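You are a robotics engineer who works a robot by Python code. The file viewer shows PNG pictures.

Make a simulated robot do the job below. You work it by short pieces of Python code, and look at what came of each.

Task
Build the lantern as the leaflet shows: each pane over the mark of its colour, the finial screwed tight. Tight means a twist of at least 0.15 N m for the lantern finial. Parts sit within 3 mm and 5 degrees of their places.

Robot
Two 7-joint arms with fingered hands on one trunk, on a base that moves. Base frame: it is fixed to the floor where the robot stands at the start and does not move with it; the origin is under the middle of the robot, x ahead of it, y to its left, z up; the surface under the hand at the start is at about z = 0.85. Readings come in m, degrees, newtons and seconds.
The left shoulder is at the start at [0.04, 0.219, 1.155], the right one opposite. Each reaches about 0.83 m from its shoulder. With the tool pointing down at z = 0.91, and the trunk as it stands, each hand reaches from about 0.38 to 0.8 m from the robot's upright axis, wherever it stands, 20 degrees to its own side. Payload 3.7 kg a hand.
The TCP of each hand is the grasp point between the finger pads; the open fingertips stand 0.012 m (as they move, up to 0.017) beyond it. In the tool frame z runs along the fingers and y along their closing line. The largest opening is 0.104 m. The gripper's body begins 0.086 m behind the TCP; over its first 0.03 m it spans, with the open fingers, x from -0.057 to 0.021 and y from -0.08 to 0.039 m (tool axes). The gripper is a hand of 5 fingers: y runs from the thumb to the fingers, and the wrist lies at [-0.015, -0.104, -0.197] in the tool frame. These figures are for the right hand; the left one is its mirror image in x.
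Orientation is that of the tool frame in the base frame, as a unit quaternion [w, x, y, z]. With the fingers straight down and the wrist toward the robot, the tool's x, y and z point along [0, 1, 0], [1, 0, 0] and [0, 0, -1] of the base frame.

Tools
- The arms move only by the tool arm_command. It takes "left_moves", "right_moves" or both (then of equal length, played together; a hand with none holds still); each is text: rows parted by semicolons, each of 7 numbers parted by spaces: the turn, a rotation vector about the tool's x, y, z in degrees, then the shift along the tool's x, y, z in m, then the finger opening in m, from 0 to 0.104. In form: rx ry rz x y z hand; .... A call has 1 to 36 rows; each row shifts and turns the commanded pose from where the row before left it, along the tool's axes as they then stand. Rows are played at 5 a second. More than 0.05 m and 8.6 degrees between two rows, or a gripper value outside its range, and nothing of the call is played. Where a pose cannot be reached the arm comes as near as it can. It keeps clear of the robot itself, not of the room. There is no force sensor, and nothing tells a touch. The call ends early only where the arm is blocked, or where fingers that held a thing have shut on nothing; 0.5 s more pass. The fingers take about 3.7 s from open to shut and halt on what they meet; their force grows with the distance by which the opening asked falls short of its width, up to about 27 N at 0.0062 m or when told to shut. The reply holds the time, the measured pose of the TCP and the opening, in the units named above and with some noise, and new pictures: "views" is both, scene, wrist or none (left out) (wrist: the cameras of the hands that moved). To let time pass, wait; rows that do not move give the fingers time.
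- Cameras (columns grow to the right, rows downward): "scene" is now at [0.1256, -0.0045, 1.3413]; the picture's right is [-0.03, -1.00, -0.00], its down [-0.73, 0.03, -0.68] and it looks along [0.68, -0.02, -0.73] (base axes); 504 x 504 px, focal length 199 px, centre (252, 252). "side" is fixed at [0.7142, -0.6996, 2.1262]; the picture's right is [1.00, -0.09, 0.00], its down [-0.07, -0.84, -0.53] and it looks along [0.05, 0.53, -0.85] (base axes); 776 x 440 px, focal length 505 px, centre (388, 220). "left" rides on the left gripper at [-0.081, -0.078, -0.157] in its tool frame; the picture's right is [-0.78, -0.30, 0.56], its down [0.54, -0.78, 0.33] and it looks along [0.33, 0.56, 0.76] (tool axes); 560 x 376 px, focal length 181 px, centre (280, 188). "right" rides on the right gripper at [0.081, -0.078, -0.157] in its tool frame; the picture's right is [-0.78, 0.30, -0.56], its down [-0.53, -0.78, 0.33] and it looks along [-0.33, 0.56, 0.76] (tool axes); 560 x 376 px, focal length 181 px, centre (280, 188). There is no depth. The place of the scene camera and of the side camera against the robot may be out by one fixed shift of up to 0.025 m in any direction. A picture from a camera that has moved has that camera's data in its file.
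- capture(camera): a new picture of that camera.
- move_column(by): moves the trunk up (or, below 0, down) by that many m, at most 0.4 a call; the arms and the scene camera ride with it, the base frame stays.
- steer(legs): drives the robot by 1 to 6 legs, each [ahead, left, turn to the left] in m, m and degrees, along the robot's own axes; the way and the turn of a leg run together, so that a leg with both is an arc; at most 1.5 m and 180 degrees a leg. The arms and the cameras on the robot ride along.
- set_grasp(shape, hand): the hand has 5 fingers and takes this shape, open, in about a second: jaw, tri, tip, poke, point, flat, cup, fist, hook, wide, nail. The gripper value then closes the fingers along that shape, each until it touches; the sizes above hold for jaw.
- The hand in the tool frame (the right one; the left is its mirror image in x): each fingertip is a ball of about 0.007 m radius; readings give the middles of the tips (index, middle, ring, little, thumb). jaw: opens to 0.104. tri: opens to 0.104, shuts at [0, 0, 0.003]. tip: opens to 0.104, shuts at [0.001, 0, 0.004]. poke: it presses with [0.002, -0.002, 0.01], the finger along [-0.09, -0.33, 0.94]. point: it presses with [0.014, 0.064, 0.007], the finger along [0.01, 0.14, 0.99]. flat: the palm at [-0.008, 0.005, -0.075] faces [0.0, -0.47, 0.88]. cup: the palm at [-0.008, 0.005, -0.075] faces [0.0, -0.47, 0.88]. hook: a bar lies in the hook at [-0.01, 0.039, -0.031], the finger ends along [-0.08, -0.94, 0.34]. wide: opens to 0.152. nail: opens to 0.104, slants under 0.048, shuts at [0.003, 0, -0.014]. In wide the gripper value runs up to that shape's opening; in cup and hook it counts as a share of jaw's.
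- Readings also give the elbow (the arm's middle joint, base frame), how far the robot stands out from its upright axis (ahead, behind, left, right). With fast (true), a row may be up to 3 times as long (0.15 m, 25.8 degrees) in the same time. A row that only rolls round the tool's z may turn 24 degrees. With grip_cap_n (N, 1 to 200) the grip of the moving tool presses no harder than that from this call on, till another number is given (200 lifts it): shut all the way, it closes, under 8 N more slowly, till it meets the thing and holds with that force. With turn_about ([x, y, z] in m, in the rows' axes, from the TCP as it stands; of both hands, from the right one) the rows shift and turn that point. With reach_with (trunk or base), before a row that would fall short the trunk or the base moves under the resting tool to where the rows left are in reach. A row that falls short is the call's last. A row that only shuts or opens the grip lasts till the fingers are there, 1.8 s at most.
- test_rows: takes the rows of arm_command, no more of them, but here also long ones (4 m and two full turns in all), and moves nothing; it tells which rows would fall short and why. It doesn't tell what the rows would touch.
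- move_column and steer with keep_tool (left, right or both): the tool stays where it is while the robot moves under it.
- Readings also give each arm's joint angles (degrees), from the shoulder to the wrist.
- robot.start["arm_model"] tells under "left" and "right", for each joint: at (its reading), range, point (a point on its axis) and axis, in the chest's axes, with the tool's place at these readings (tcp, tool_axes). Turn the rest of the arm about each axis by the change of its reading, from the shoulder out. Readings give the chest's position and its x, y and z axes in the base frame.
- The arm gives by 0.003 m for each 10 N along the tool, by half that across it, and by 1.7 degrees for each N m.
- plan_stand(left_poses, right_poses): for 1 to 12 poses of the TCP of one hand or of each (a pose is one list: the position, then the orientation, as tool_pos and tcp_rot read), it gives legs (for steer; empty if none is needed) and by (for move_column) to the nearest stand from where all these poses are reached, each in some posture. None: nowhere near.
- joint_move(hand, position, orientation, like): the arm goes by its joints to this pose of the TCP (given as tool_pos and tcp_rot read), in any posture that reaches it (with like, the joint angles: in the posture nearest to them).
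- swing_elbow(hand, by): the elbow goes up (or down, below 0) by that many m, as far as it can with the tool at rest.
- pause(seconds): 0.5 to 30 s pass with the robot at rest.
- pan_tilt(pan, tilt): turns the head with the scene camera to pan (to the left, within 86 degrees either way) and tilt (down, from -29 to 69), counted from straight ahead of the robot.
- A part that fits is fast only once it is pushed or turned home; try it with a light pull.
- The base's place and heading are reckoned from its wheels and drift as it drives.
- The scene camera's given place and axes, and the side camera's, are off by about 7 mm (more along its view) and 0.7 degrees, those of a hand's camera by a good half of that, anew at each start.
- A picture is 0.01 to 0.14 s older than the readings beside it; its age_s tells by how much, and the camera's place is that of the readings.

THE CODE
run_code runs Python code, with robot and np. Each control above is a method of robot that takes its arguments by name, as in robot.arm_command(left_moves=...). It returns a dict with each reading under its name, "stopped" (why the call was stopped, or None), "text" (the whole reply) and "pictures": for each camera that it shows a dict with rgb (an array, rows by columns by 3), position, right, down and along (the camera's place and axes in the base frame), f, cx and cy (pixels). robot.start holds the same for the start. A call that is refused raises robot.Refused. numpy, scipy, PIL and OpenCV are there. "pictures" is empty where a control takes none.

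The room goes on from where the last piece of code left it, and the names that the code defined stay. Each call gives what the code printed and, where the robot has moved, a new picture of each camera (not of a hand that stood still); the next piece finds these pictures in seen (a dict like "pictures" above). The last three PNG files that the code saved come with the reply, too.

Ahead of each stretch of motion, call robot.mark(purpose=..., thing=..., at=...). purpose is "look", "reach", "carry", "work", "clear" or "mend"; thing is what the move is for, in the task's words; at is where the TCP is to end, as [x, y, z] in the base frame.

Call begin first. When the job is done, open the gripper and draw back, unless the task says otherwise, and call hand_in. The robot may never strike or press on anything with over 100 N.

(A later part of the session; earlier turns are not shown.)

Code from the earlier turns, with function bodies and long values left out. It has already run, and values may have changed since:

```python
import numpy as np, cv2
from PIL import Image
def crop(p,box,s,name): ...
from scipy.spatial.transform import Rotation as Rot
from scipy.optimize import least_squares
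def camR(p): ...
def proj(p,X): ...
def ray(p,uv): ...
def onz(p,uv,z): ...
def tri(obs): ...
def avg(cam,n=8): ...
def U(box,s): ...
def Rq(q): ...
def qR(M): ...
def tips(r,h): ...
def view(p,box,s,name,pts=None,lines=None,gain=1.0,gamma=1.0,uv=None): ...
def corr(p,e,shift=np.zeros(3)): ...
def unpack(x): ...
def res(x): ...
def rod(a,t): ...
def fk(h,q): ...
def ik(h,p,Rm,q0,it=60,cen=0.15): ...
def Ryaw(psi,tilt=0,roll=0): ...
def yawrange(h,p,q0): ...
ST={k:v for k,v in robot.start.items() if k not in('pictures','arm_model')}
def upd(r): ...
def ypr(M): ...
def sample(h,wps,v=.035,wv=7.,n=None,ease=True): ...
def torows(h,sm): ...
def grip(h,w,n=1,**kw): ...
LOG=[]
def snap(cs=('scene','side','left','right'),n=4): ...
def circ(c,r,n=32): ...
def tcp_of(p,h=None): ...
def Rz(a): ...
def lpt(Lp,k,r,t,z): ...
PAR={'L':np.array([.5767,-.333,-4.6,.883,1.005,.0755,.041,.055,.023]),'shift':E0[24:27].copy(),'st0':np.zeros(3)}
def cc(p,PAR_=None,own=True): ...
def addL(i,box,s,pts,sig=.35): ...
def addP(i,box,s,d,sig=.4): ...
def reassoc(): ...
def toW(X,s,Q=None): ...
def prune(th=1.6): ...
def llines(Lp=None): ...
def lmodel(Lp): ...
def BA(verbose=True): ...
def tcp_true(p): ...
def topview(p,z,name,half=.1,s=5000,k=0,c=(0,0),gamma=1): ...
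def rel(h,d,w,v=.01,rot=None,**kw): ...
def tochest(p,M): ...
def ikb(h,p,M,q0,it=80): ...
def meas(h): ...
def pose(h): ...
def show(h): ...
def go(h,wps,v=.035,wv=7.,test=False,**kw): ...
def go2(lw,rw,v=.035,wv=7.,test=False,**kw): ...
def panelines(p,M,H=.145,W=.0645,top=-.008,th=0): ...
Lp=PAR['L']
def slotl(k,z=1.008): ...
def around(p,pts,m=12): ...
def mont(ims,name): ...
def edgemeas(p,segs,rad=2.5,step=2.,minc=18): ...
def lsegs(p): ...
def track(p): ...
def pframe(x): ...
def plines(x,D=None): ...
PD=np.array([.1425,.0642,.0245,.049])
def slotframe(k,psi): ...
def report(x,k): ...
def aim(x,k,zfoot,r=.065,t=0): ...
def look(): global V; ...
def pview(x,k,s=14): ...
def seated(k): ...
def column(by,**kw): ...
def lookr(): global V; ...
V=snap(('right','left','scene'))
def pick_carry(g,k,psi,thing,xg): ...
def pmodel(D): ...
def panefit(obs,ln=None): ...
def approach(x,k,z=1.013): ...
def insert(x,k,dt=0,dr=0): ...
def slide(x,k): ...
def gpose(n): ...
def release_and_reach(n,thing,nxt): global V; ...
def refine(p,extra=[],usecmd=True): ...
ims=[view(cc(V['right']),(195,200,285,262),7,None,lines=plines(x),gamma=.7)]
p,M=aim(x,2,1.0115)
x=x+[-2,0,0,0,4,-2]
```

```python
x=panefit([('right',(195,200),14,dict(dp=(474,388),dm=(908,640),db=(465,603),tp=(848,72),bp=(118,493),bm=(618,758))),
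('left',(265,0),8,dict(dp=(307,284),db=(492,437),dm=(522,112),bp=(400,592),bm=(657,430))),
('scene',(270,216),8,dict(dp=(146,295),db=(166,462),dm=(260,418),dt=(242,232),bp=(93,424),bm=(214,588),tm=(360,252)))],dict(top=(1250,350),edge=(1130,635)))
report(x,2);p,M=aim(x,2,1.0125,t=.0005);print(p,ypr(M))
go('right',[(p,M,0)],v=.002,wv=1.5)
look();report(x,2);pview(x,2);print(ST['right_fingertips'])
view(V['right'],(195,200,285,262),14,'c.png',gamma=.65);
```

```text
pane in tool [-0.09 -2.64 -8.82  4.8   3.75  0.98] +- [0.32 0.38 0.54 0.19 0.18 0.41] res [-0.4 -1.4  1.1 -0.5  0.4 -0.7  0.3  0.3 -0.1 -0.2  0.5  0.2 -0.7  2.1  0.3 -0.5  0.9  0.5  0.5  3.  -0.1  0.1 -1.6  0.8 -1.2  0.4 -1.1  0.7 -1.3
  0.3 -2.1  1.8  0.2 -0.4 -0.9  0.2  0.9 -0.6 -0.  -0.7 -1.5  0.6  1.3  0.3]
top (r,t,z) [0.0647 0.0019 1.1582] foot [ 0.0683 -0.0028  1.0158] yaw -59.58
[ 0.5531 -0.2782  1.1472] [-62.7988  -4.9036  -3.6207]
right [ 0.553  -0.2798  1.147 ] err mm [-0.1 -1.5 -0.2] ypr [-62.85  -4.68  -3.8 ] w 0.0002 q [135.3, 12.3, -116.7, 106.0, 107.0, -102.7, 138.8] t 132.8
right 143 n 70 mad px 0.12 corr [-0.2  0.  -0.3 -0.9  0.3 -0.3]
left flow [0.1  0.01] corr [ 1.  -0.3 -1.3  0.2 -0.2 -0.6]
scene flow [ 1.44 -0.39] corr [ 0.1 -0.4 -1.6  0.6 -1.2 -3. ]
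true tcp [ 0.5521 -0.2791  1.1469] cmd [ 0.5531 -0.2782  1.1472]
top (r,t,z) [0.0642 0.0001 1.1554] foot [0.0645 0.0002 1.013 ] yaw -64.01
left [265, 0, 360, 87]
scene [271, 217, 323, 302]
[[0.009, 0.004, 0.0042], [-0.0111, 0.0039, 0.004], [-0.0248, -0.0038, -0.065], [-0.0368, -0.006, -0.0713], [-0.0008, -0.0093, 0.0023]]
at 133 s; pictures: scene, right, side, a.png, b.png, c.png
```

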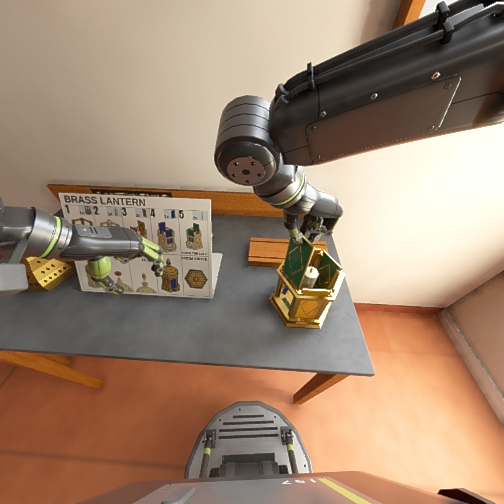

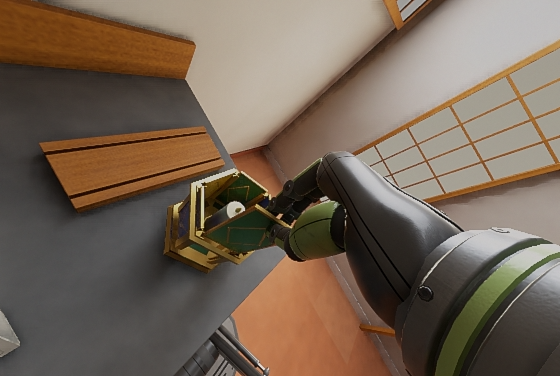

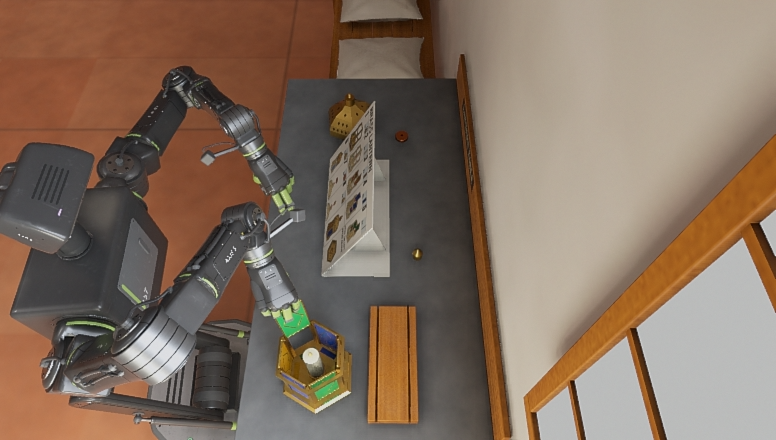

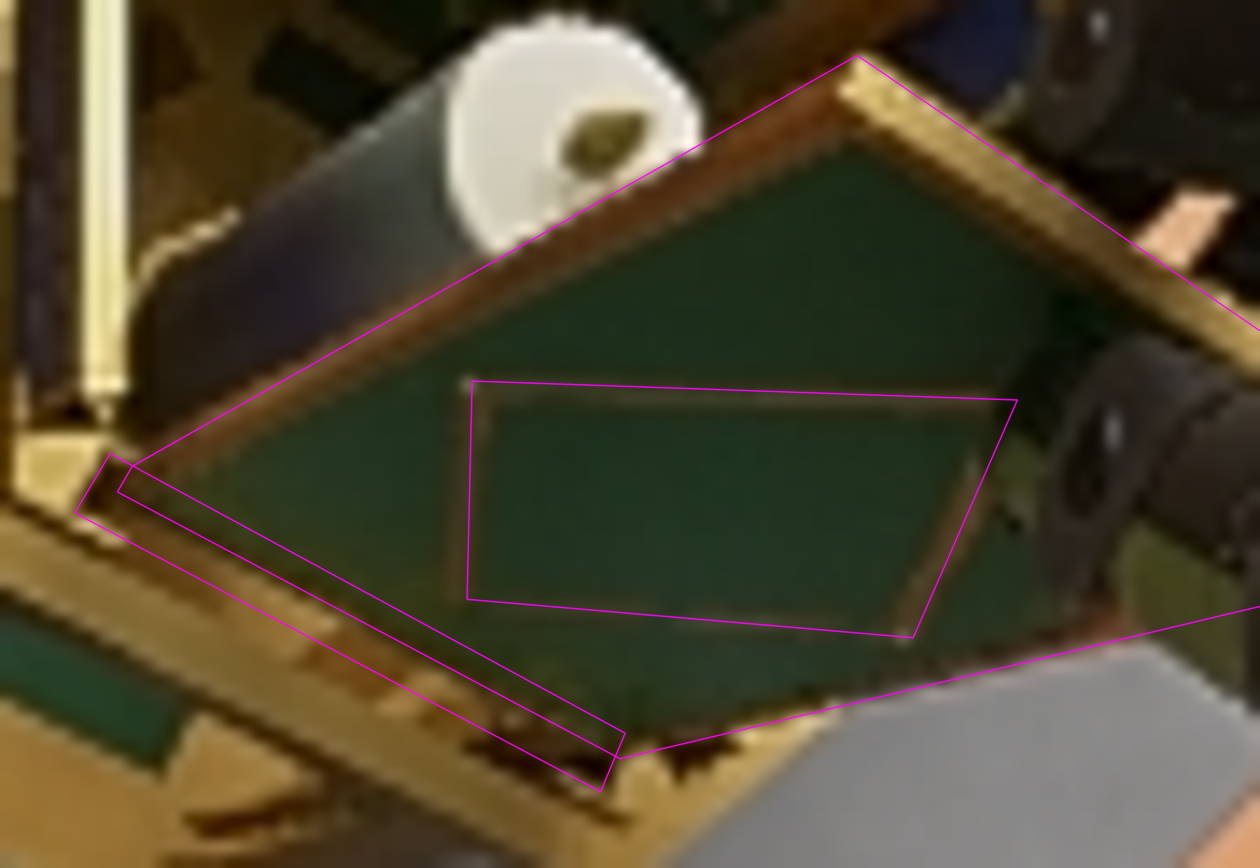

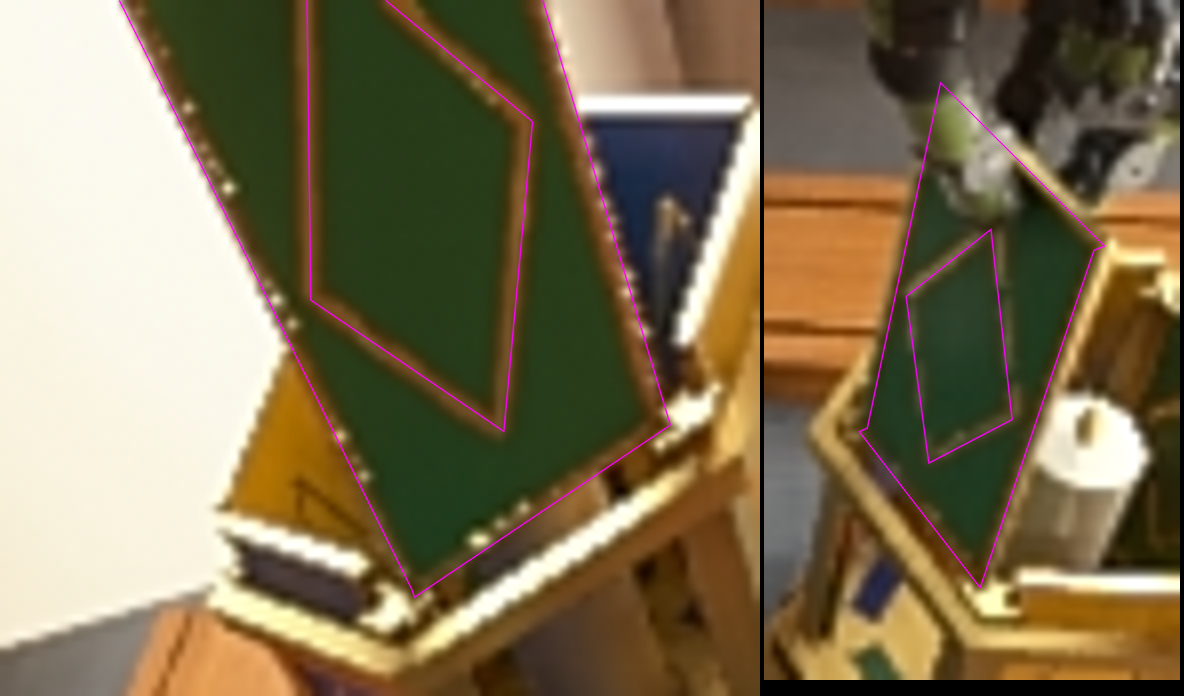

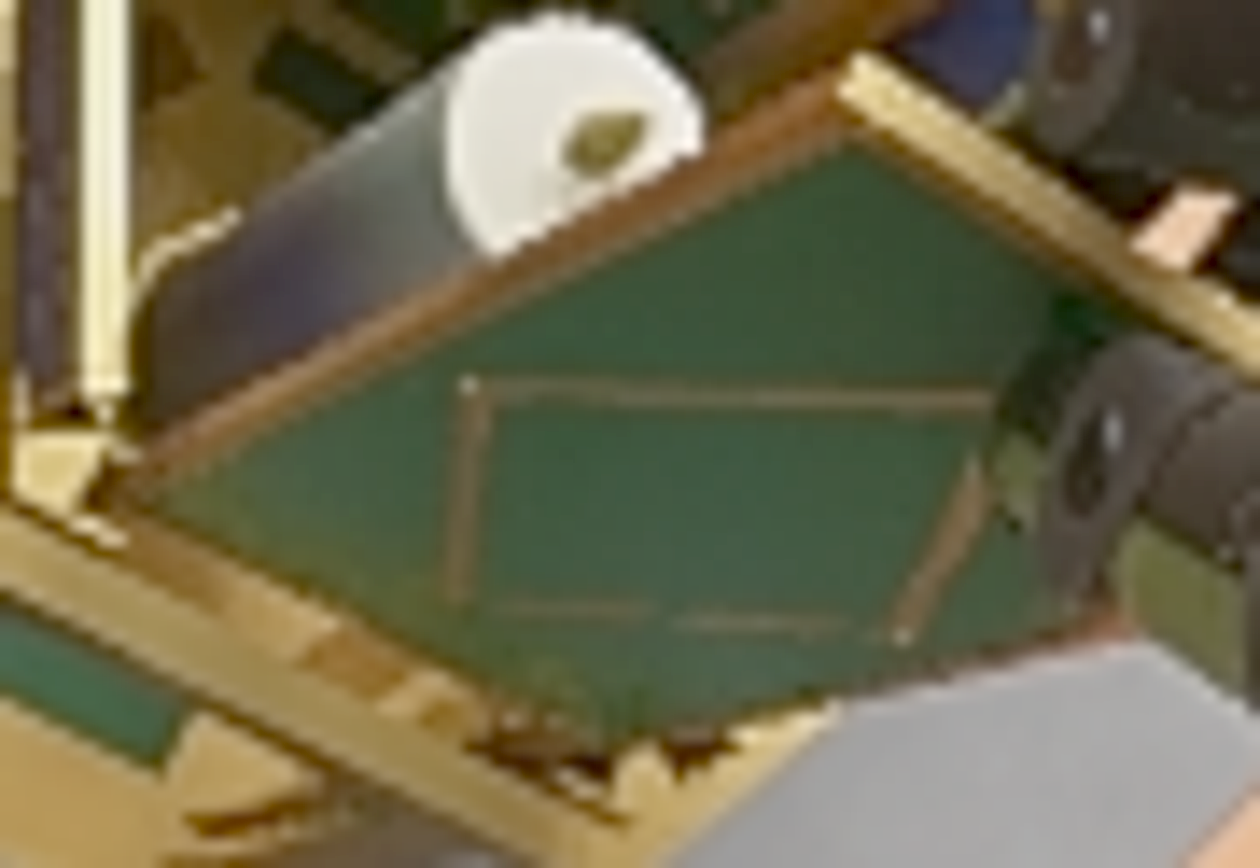

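```python
p,M=pose('right');d=Rz(Lp[2]+120)@[.0002,.0008,0]
go('right',[(p+d-[0,0,.001],M,0,.0013),(p+d-[0,0,.008],M,0)],v=.004)
look();report(x,2);pview(x,2);print(ST['right_fingertips'])
```

```text
right [ 0.553  -0.2768  1.1444] err mm [0.7 1.6 5.2] ypr [-62.81  -4.74  -3.56] w 0.0002 q [135.6, 11.7, -117.6, 106.2, 107.0, -101.4, 139.3] t 134.3
right 146 n 62 mad px 0.11 corr [-1.7  0.3  2.1  0.8 -0.1  0.3]
left flow [0.05 0.  ] corr [ 0.9 -0.5 -1.2  0.2 -0.  -0.4]
scene flow [ 1.37 -0.42] corr [ 0.1 -0.3 -0.8  0.  -0.6 -2.7]
true tcp [ 0.553 -0.278  1.142] cmd [ 0.5523 -0.2784  1.1392]
top (r,t,z) [ 0.0648 -0.0012  1.1505] foot [ 0.0648 -0.0019  1.008 ] yaw -63.91
left [266, 0, 360, 87]
scene [271, 218, 322, 302]
[[0.0094, 0.0033, 0.004], [-0.0087, 0.0033, 0.0038], [-0.0248, -0.0038, -0.065], [-0.0368, -0.006, -0.0713], [0.0015, -0.0102, 0.0032]]
at 134 s; pictures: scene, right, side, a.png, b.png
```

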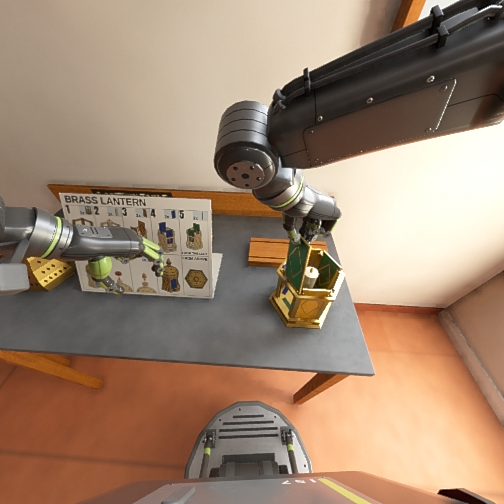

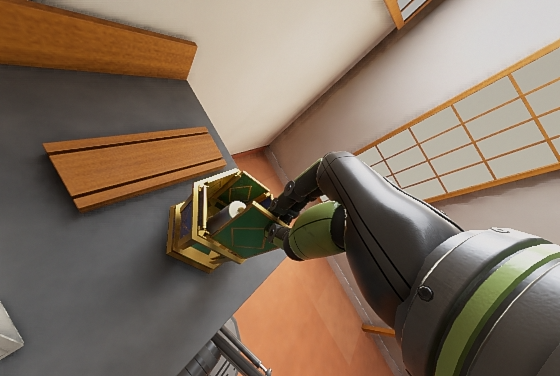

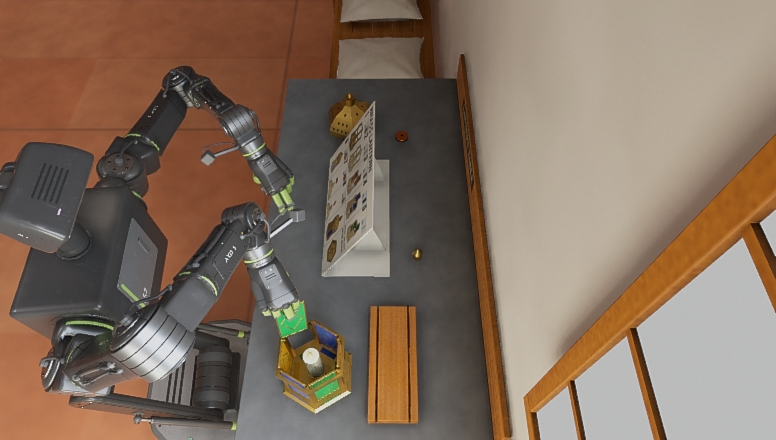

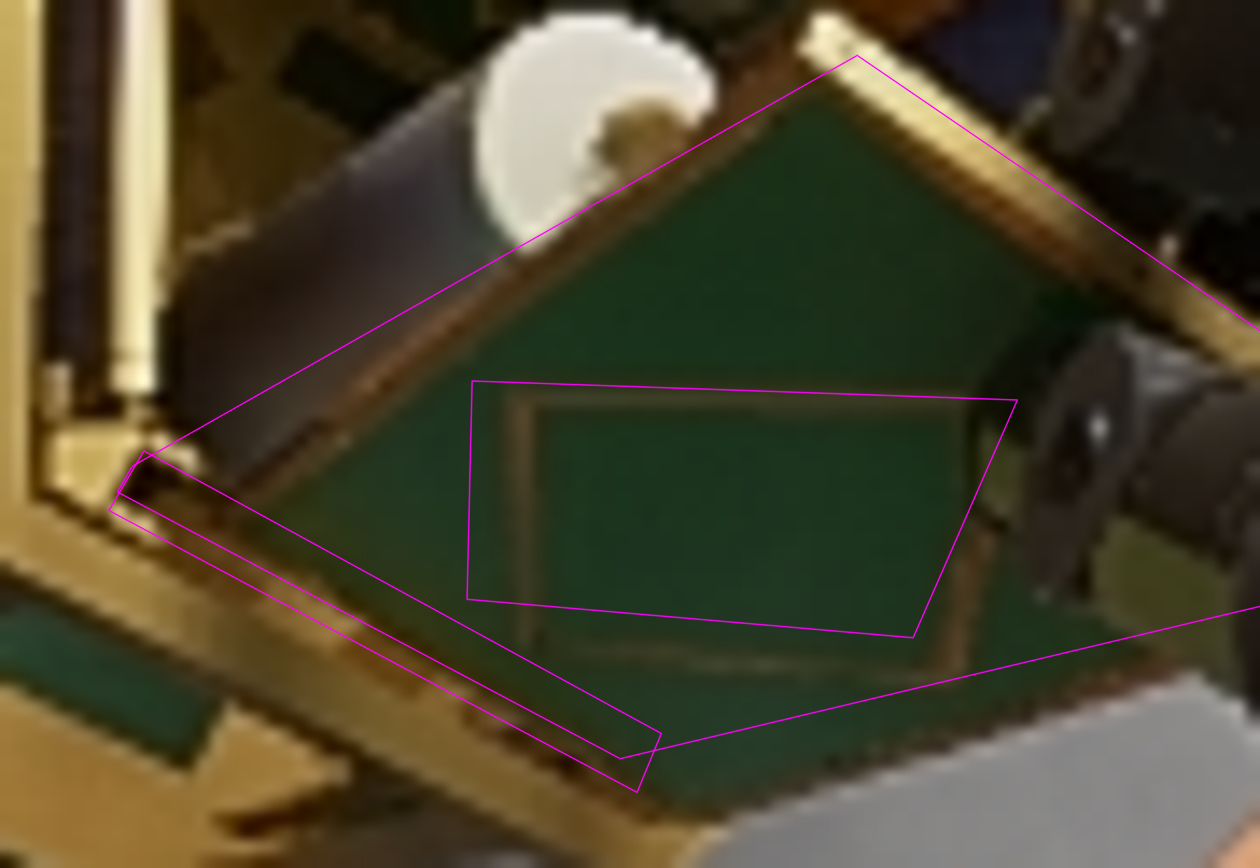

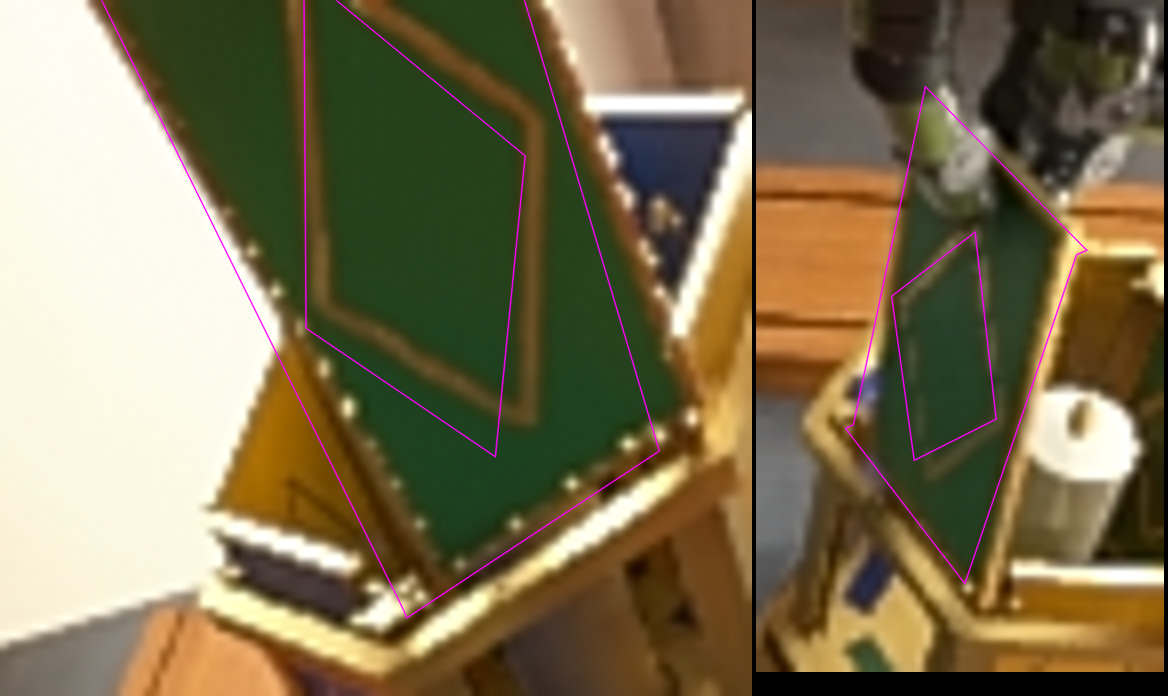

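```python
PO=[(20,(240,255),11,[(2,1,0,(958,258)),(2,1,1,(982,412)),(3,-1,1,(1082,320)),(2,-1,0,(228,335)),(2,-1,1,(232,448)),(1,1,1,(168,385))]),
(34,(110,260),7,[(2,-1,0,(208,615)),(1,1,1,(165,558)),(2,-1,1,(120,653))]),
(83,(130,130),5,[(2,1,0,(198,692)),(2,1,1,(162,636)),(3,-1,1,(115,710))])]
def res(v):
    return np.concatenate([proj(cc(LOG[i]),lpt(PAR['L'],k,v[2+o],sg*v[1],v[0]))[0]-U(b,s)(*u) for i,b,s,l in PO for k,sg,o,u in l])
s=least_squares(res,[1.008,.0337,.061,.0685],x_scale=.001);print(s.x,np.round(s.fun,1));POST=s.x
def slotl(k,z=None):return [[lpt(PAR['L'],k,r,t,POST[0]) for r,t in[(POST[2],POST[1]),(POST[3],POST[1]),(POST[3],-POST[1]),(POST[2],-POST[1]),(POST[2],POST[1])]]]
refine(V['right'],usecmd=False);print(tcp_true(V['right'])[0])
x=panefit([('right',(195,200),14,dict(dp=(517,395),dm=(955,687),db=(528,643),tp=(810,27),bp=(205,518),bm=(692,832))),
('left',(266,0),8,dict(dp=(323,305),db=(527,418),dm=(537,120),bp=(443,588),bm=(703,415))),
('scene',(271,218),8,dict(dp=(145,303),db=(170,476),dm=(241,427),dt=(216,232),bm=(228,606),tm=(320,235)))],dict(top=(1250,352),edge=(1170,675)))
report(x,2);pview(x,2)
mont([view(cc(LOG[33]),(295,35,365,95),9,None,lines=slotl(2)),view(cc(LOG[143]),(190,220,255,262),11,None,lines=slotl(2),gamma=.7)],'c.png')
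```

```text
[1.0121 0.0344 0.0598 0.0693] [-0.1  0.2  0.1 -0.5 -0.   0.2  0.3 -0.7  0.3  0.1 -0.6  0.5 -0.2  0.4  0.8  0.2 -0.2 -0.6  0.2 -0.1 -0.6  0.1  0.  -0.1]
right 146 n 63 mad px 0.13 corr [-0.8  0.2 -0.2 -0.2 -0.6  0. ]
[ 0.5527 -0.2767  1.1442]
pane in tool [ 2.04 -2.64 -9.08  5.14 -1.63  6.61] +- [0.52 0.39 0.54 0.22 0.3  0.57] res [-0.6 -1.1 -1.  -0.8  1.3 -0.   2.6  1.2  1.2  1.2  0.3 -0.4 -0.3  1.4  0.1  2.   0.5  1.3  0.2  0.6 -0.  -0.4  0.1  0.2 -0.1  0.4 -0.5 -0.7 -0.3
 -1.3 -2.4  0.3 -2.6  0.2  0.6  0.   1.  -0.7 -1.7  0.6 -0.5  2.2]
top (r,t,z) [ 0.0662 -0.0036  1.1529] foot [0.0672 0.0084 1.0109] yaw -69.78
left [265, 0, 363, 86]
scene [271, 218, 320, 303]
at 134 s; pictures: a.png, b.png, c.png
```

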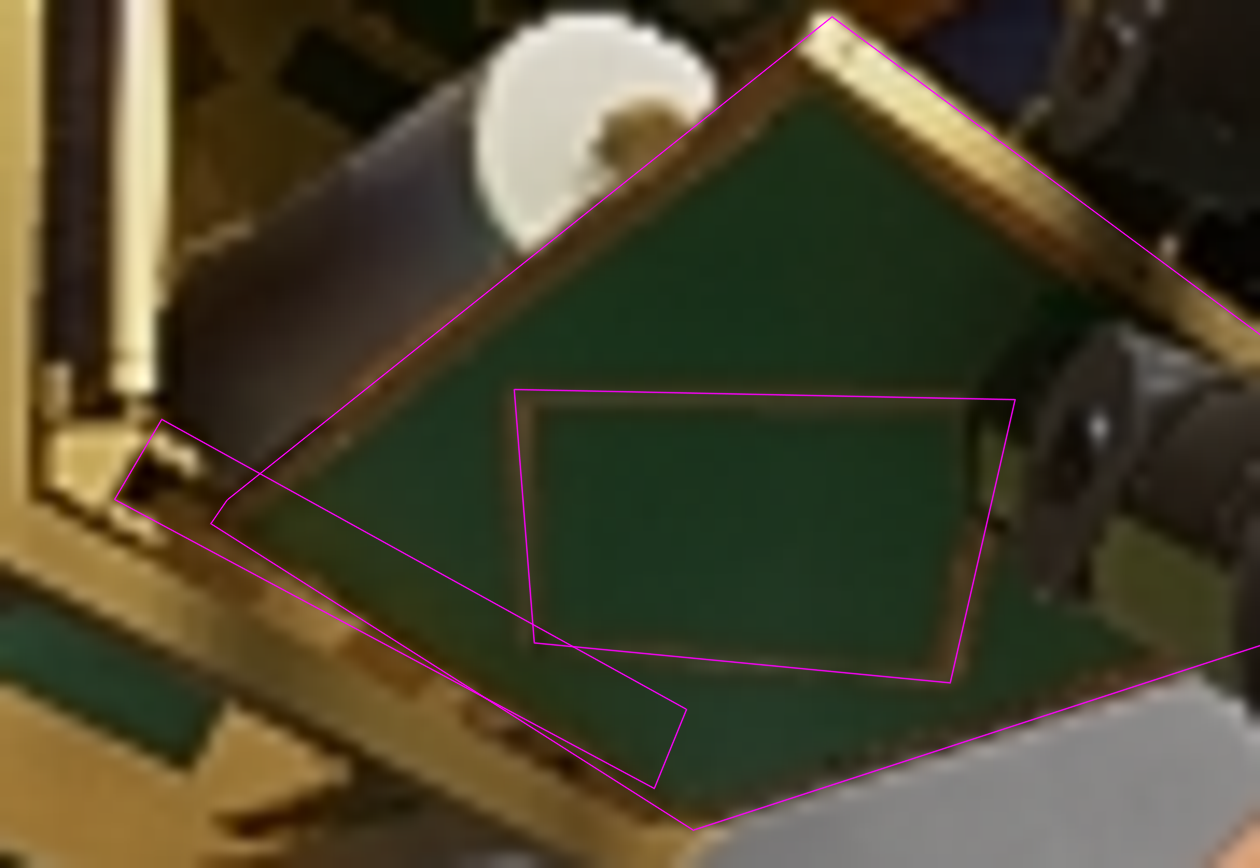

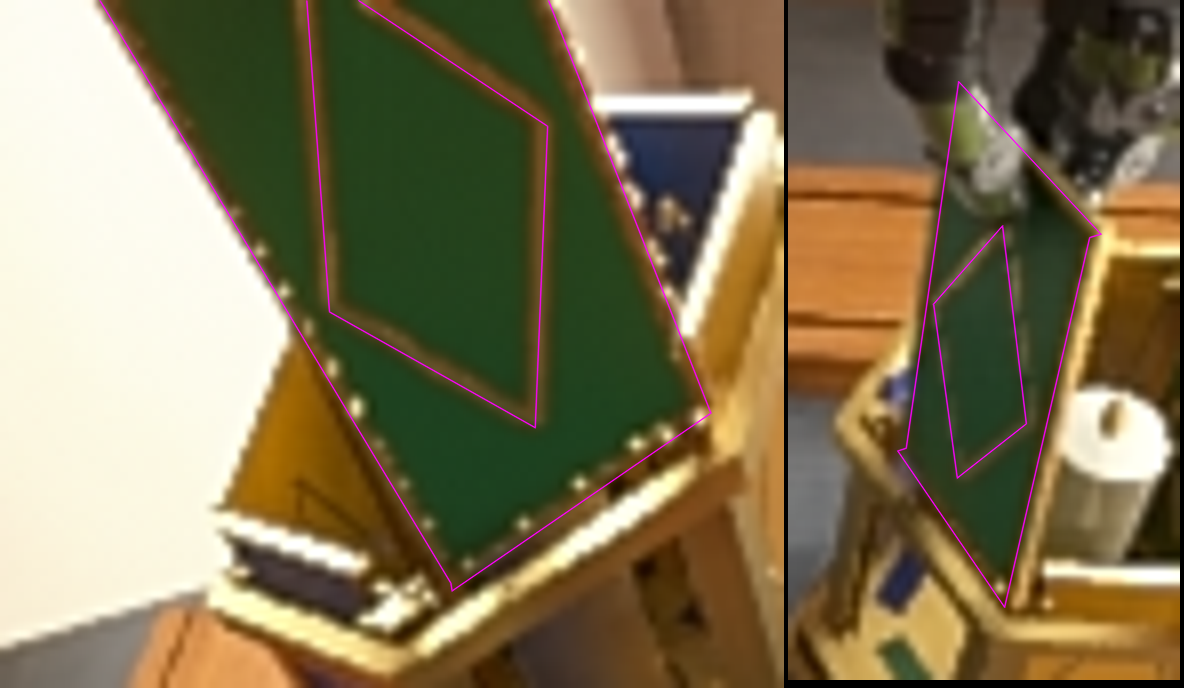

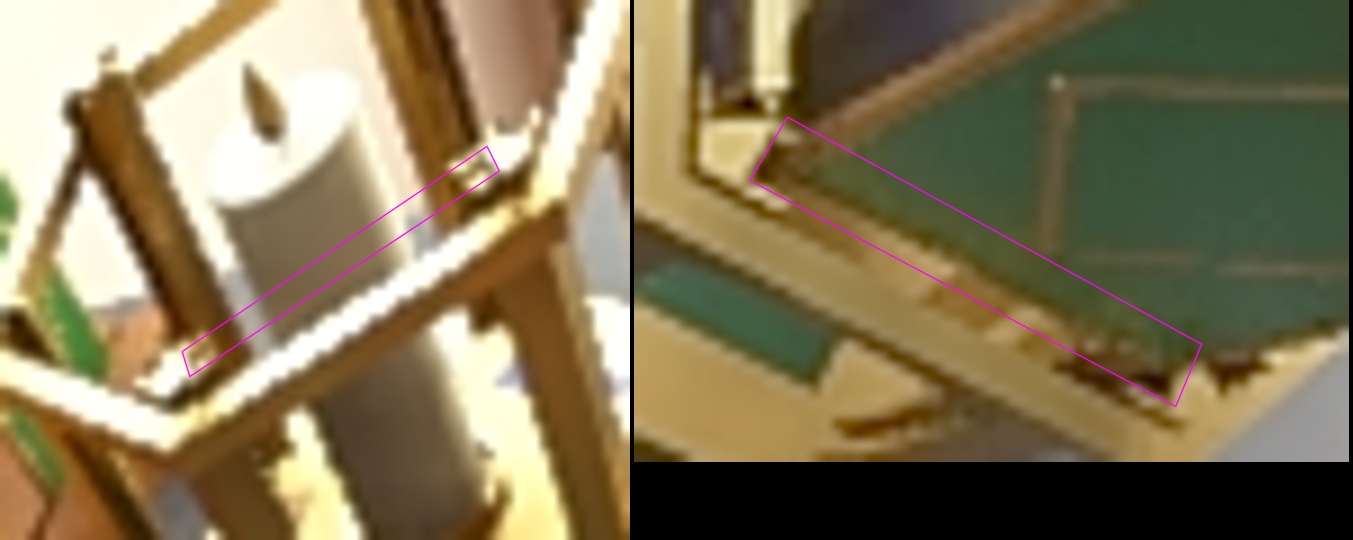

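```python
p,M=pose('right');d=Rz(Lp[2]+120)@[0,-.004,0]
go('right',[(p+[0,0,.009],M,0),(p+d+[0,0,.0125],M,0)],v=.005)
x=x+[-1,0,0,0,1.5,-3]
look();report(x,2);pview(x,2);print(ST['right_fingertips'])
view(V['right'],(195,200,285,262),14,'c.png',gamma=.65);
```

```text
right [ 0.5559 -0.2762  1.1508] err mm [-0.   0.5 -0.8] ypr [-62.75  -4.72  -3.88] w 0.0002 q [135.9, 11.5, -117.2, 104.9, 107.4, -102.3, 138.0] t 135.7
right 149 n 61 mad px 0.13 corr [-0.1  0.   0.3 -1.7 -0.4 -0.4]
left flow [0.09 0.  ] corr [ 1.1 -0.5 -1.1  0.2 -0.2 -0.4]
scene flow [ 1.27 -0.36] corr [ 0.1 -0.3 -0.9  0.2 -0.3 -2. ]
true tcp [ 0.5548 -0.276   1.1507] cmd [ 0.5559 -0.2767  1.1517]
top (r,t,z) [ 0.0659 -0.0049  1.1594] foot [0.0669 0.0047 1.0173] yaw -66.74
left [262, 0, 360, 86]
scene [271, 215, 321, 301]
[[0.0094, 0.0033, 0.004], [-0.0071, 0.004, 0.0034], [-0.0248, -0.0038, -0.065], [-0.0368, -0.006, -0.0713], [0.0001, -0.0107, 0.0028]]
at 136 s; pictures: scene, right, side, a.png, b.png, c.png
```

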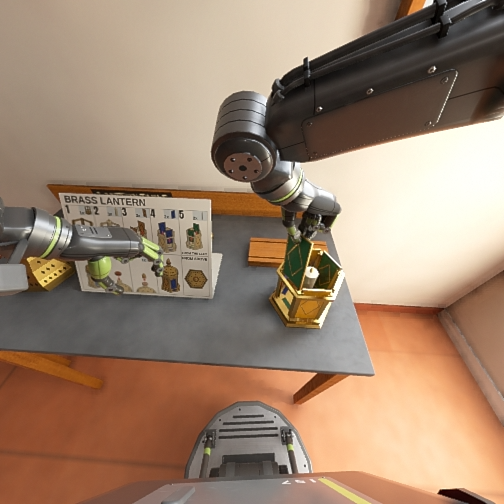

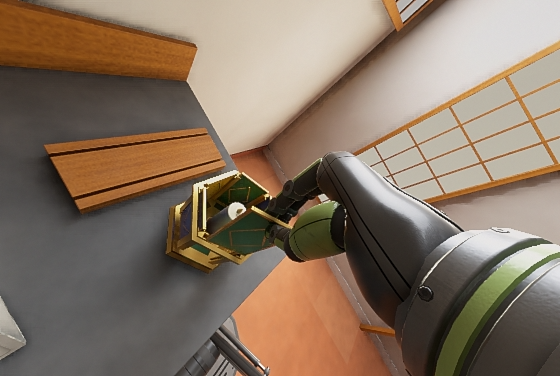

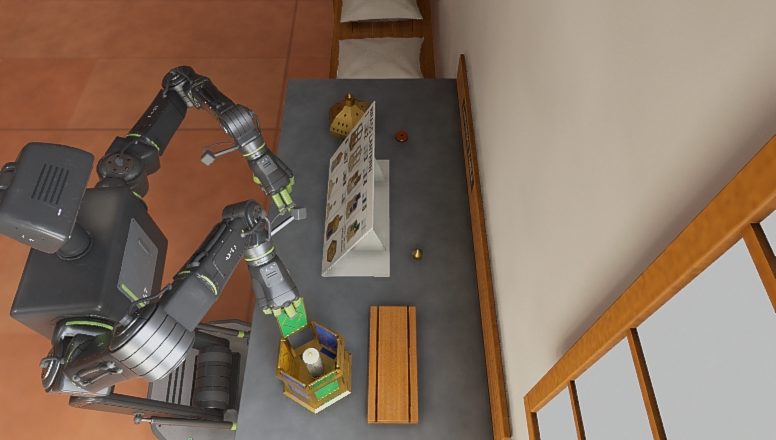

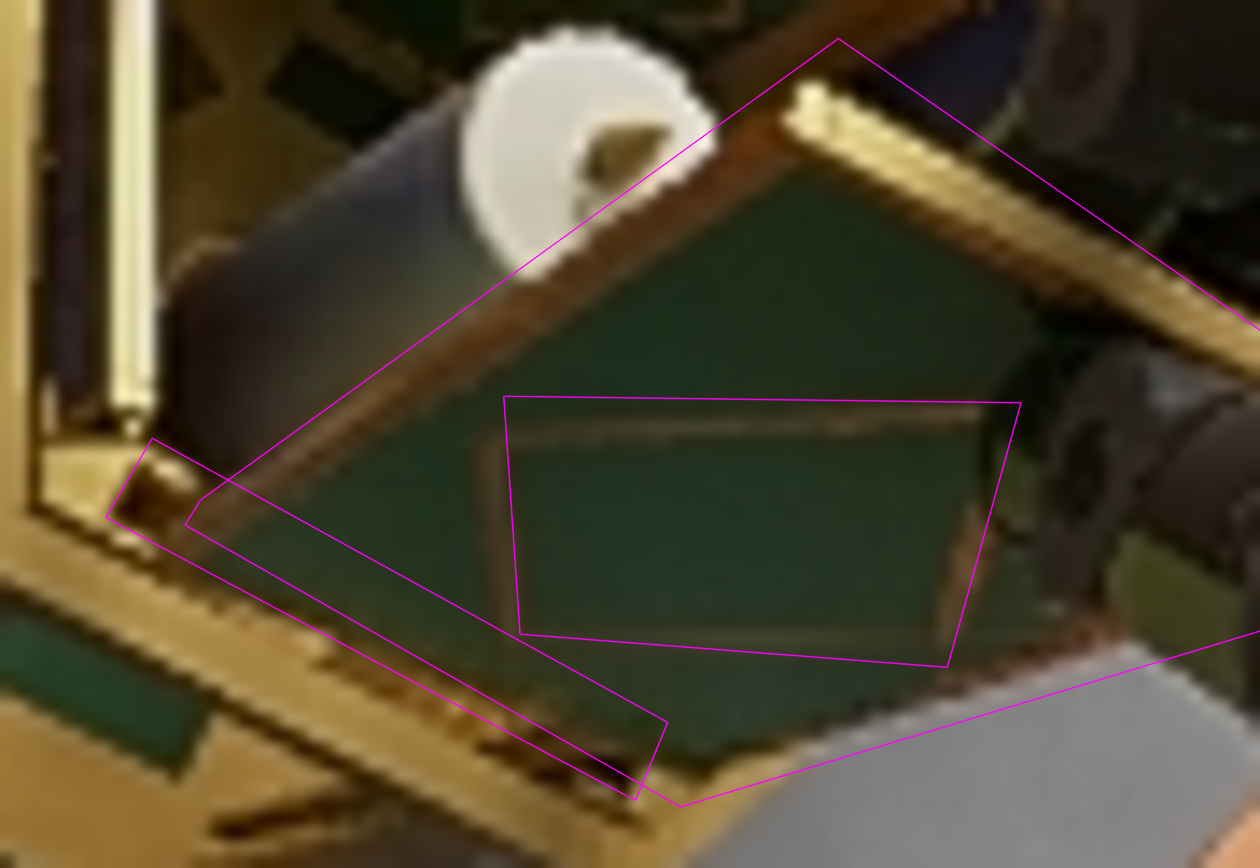

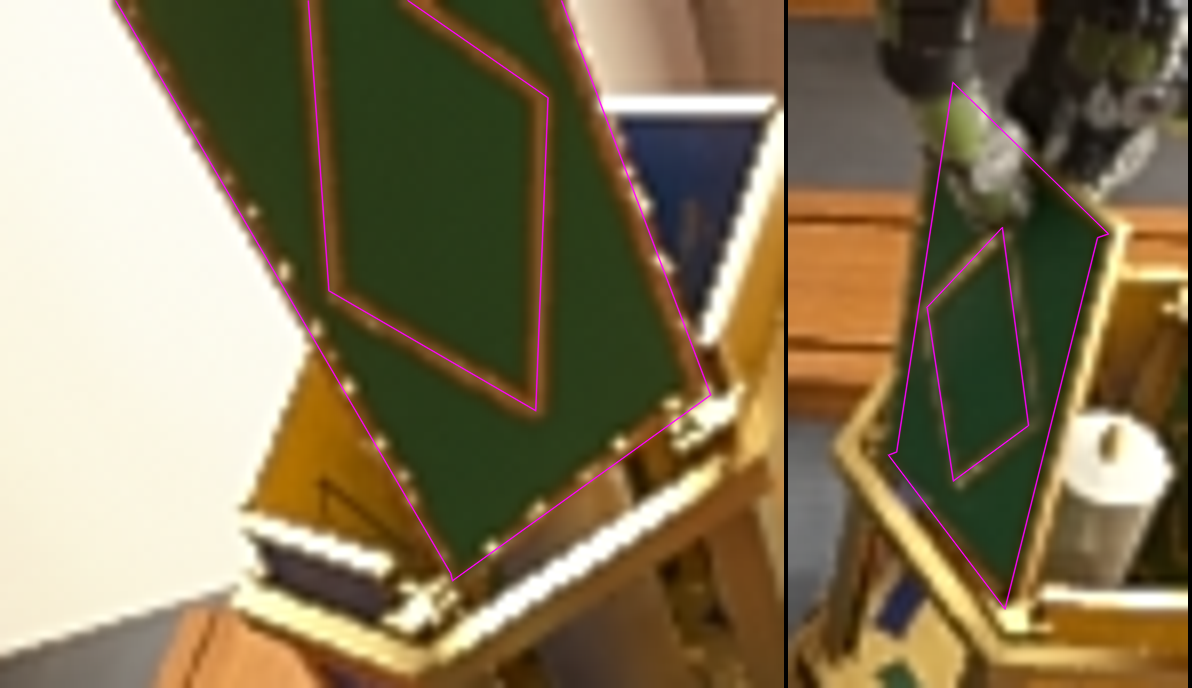

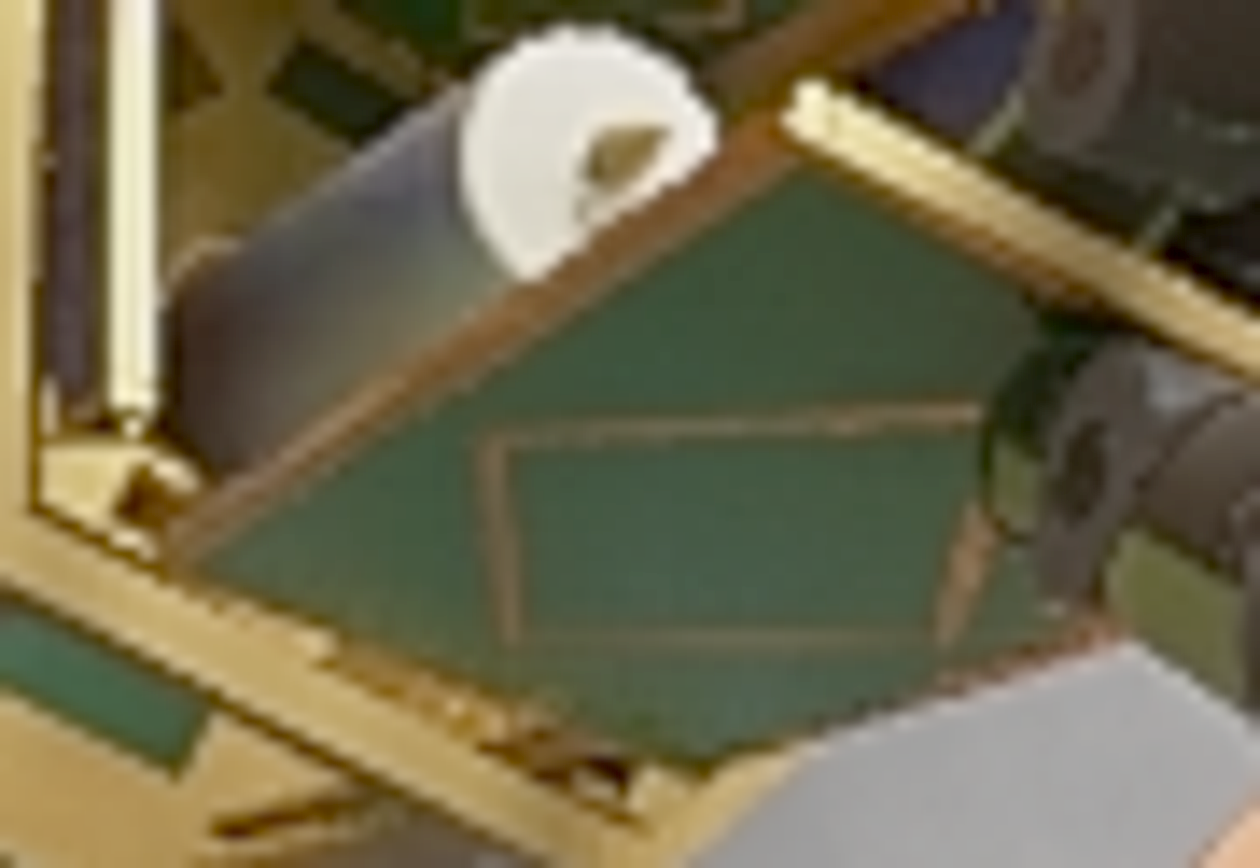

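```python
x=panefit([('right',(195,200),14,dict(dp=(488,438),dm=(945,640),db=(512,640),tp=(793,103),bp=(165,566),bm=(695,780))),
('left',(262,0),8,dict(dp=(335,294),db=(536,412),dm=(545,103),bp=(455,583),bm=(712,396))),
('scene',(271,215),8,dict(dp=(136,308),db=(166,484),dm=(246,422),dt=(217,230),bm=(230,608),tm=(335,228)))],dict(top=(1250,355),edge=(1120,640)))
def corners(x,k):
    o,M=pframe(x);Lp=PAR['L'];N=Rz(Lp[2]+60*k).T;c=np.r_[Lp[:2],0]
    print('corners (r,t,z)',[N@(o+M@[s*PD[1]/2,0,PD[0]]-c) for s in(1,-1)])
report(x,2);corners(x,2)
def aimc(x,k,rtz,tilt):
    o,M=pframe(x);cn=o+M@[PD[1]/2,0,PD[0]];Mg=slotframe(k,ypr(M)[0])@Rot.from_euler('y',tilt,degrees=True).as_matrix();dR=Mg@M.T
    pt,Mt=tcp_true(V['right']);new=lpt(PAR['L'],k,*rtz)+dR@(pt-cn);p,Mc=pose('right');return p+new-pt,dR@Mc
p,M=aimc(x,2,(.0648,-.0315,1.0148),-4.);print(p,ypr(M))
go('right',[(p,M,0),(p-[0,0,.005],M,0)],v=.002,wv=2)
look();report(x,2);corners(x,2);pview(x,2);print(ST['right_fingertips'])
view(V['right'],(195,200,285,262),14,'c.png',gamma=.65);
```

```text
pane in tool [ 1.56 -2.93 -7.93  5.19 -0.1  -3.  ] +- [0.33 0.39 0.56 0.21 0.19 0.44] res [-1.  -1.5  1.   0.7  0.9 -0.1  0.2  0.5  0.1 -0.5 -1.   0.  -0.1  2.   0.7  0.6  0.5 -1.1  0.9  2.1 -0.5 -1.2 -1.3  1.3 -0.3  0.1  0.4  0.6 -1.
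  0.1 -0.7 -0.2 -2.1  1.   1.4  0.1  0.8 -0.8 -0.8  0.6 -0.  -1. ]
top (r,t,z) [ 0.0661 -0.0053  1.1582] foot [0.0672 0.0049 1.0161] yaw -60.15
corners (r,t,z) [array([ 0.0696, -0.027 ,  1.0138]), array([0.0649, 0.0369, 1.0184])]
[ 0.5599 -0.2761  1.1527] [-66.9454  -5.6619  -3.5007]
right [ 0.5594 -0.2761  1.147 ] err mm [-0.5 -0.  -0.7] ypr [-67.    -5.6   -3.51] w 0.0002 q [135.0, 9.8, -118.1, 102.5, 108.6, -103.5, 140.9] t 137.4
right 152 n 63 mad px 0.16 corr [-0.1  0.6 -0.2 -1.4 -0.2 -0.4]
left flow [0.1  0.04] corr [ 1.1 -0.5 -1.1 -0.  -0.3 -0.8]
scene flow [ 1.29 -0.31] corr [-0.1 -0.4 -1.3  0.4 -0.6 -3.3]
true tcp [ 0.5587 -0.2757  1.147 ] cmd [ 0.5599 -0.2761  1.1477]
top (r,t,z) [ 0.0646 -0.0092  1.1545] foot [0.0642 0.0002 1.0123] yaw -64.36
corners (r,t,z) [array([ 0.0642, -0.0318,  1.0102]), array([0.0642, 0.0322, 1.0144])]
left [261, 0, 360, 86]
scene [271, 216, 320, 302]
[[0.0094, 0.0033, 0.004], [-0.0081, 0.0032, 0.0038], [-0.0248, -0.0038, -0.065], [-0.0368, -0.006, -0.0713], [0.0001, -0.0107, 0.0028]]
at 137 s; pictures: scene, right, side, a.png, b.png, c.png
```

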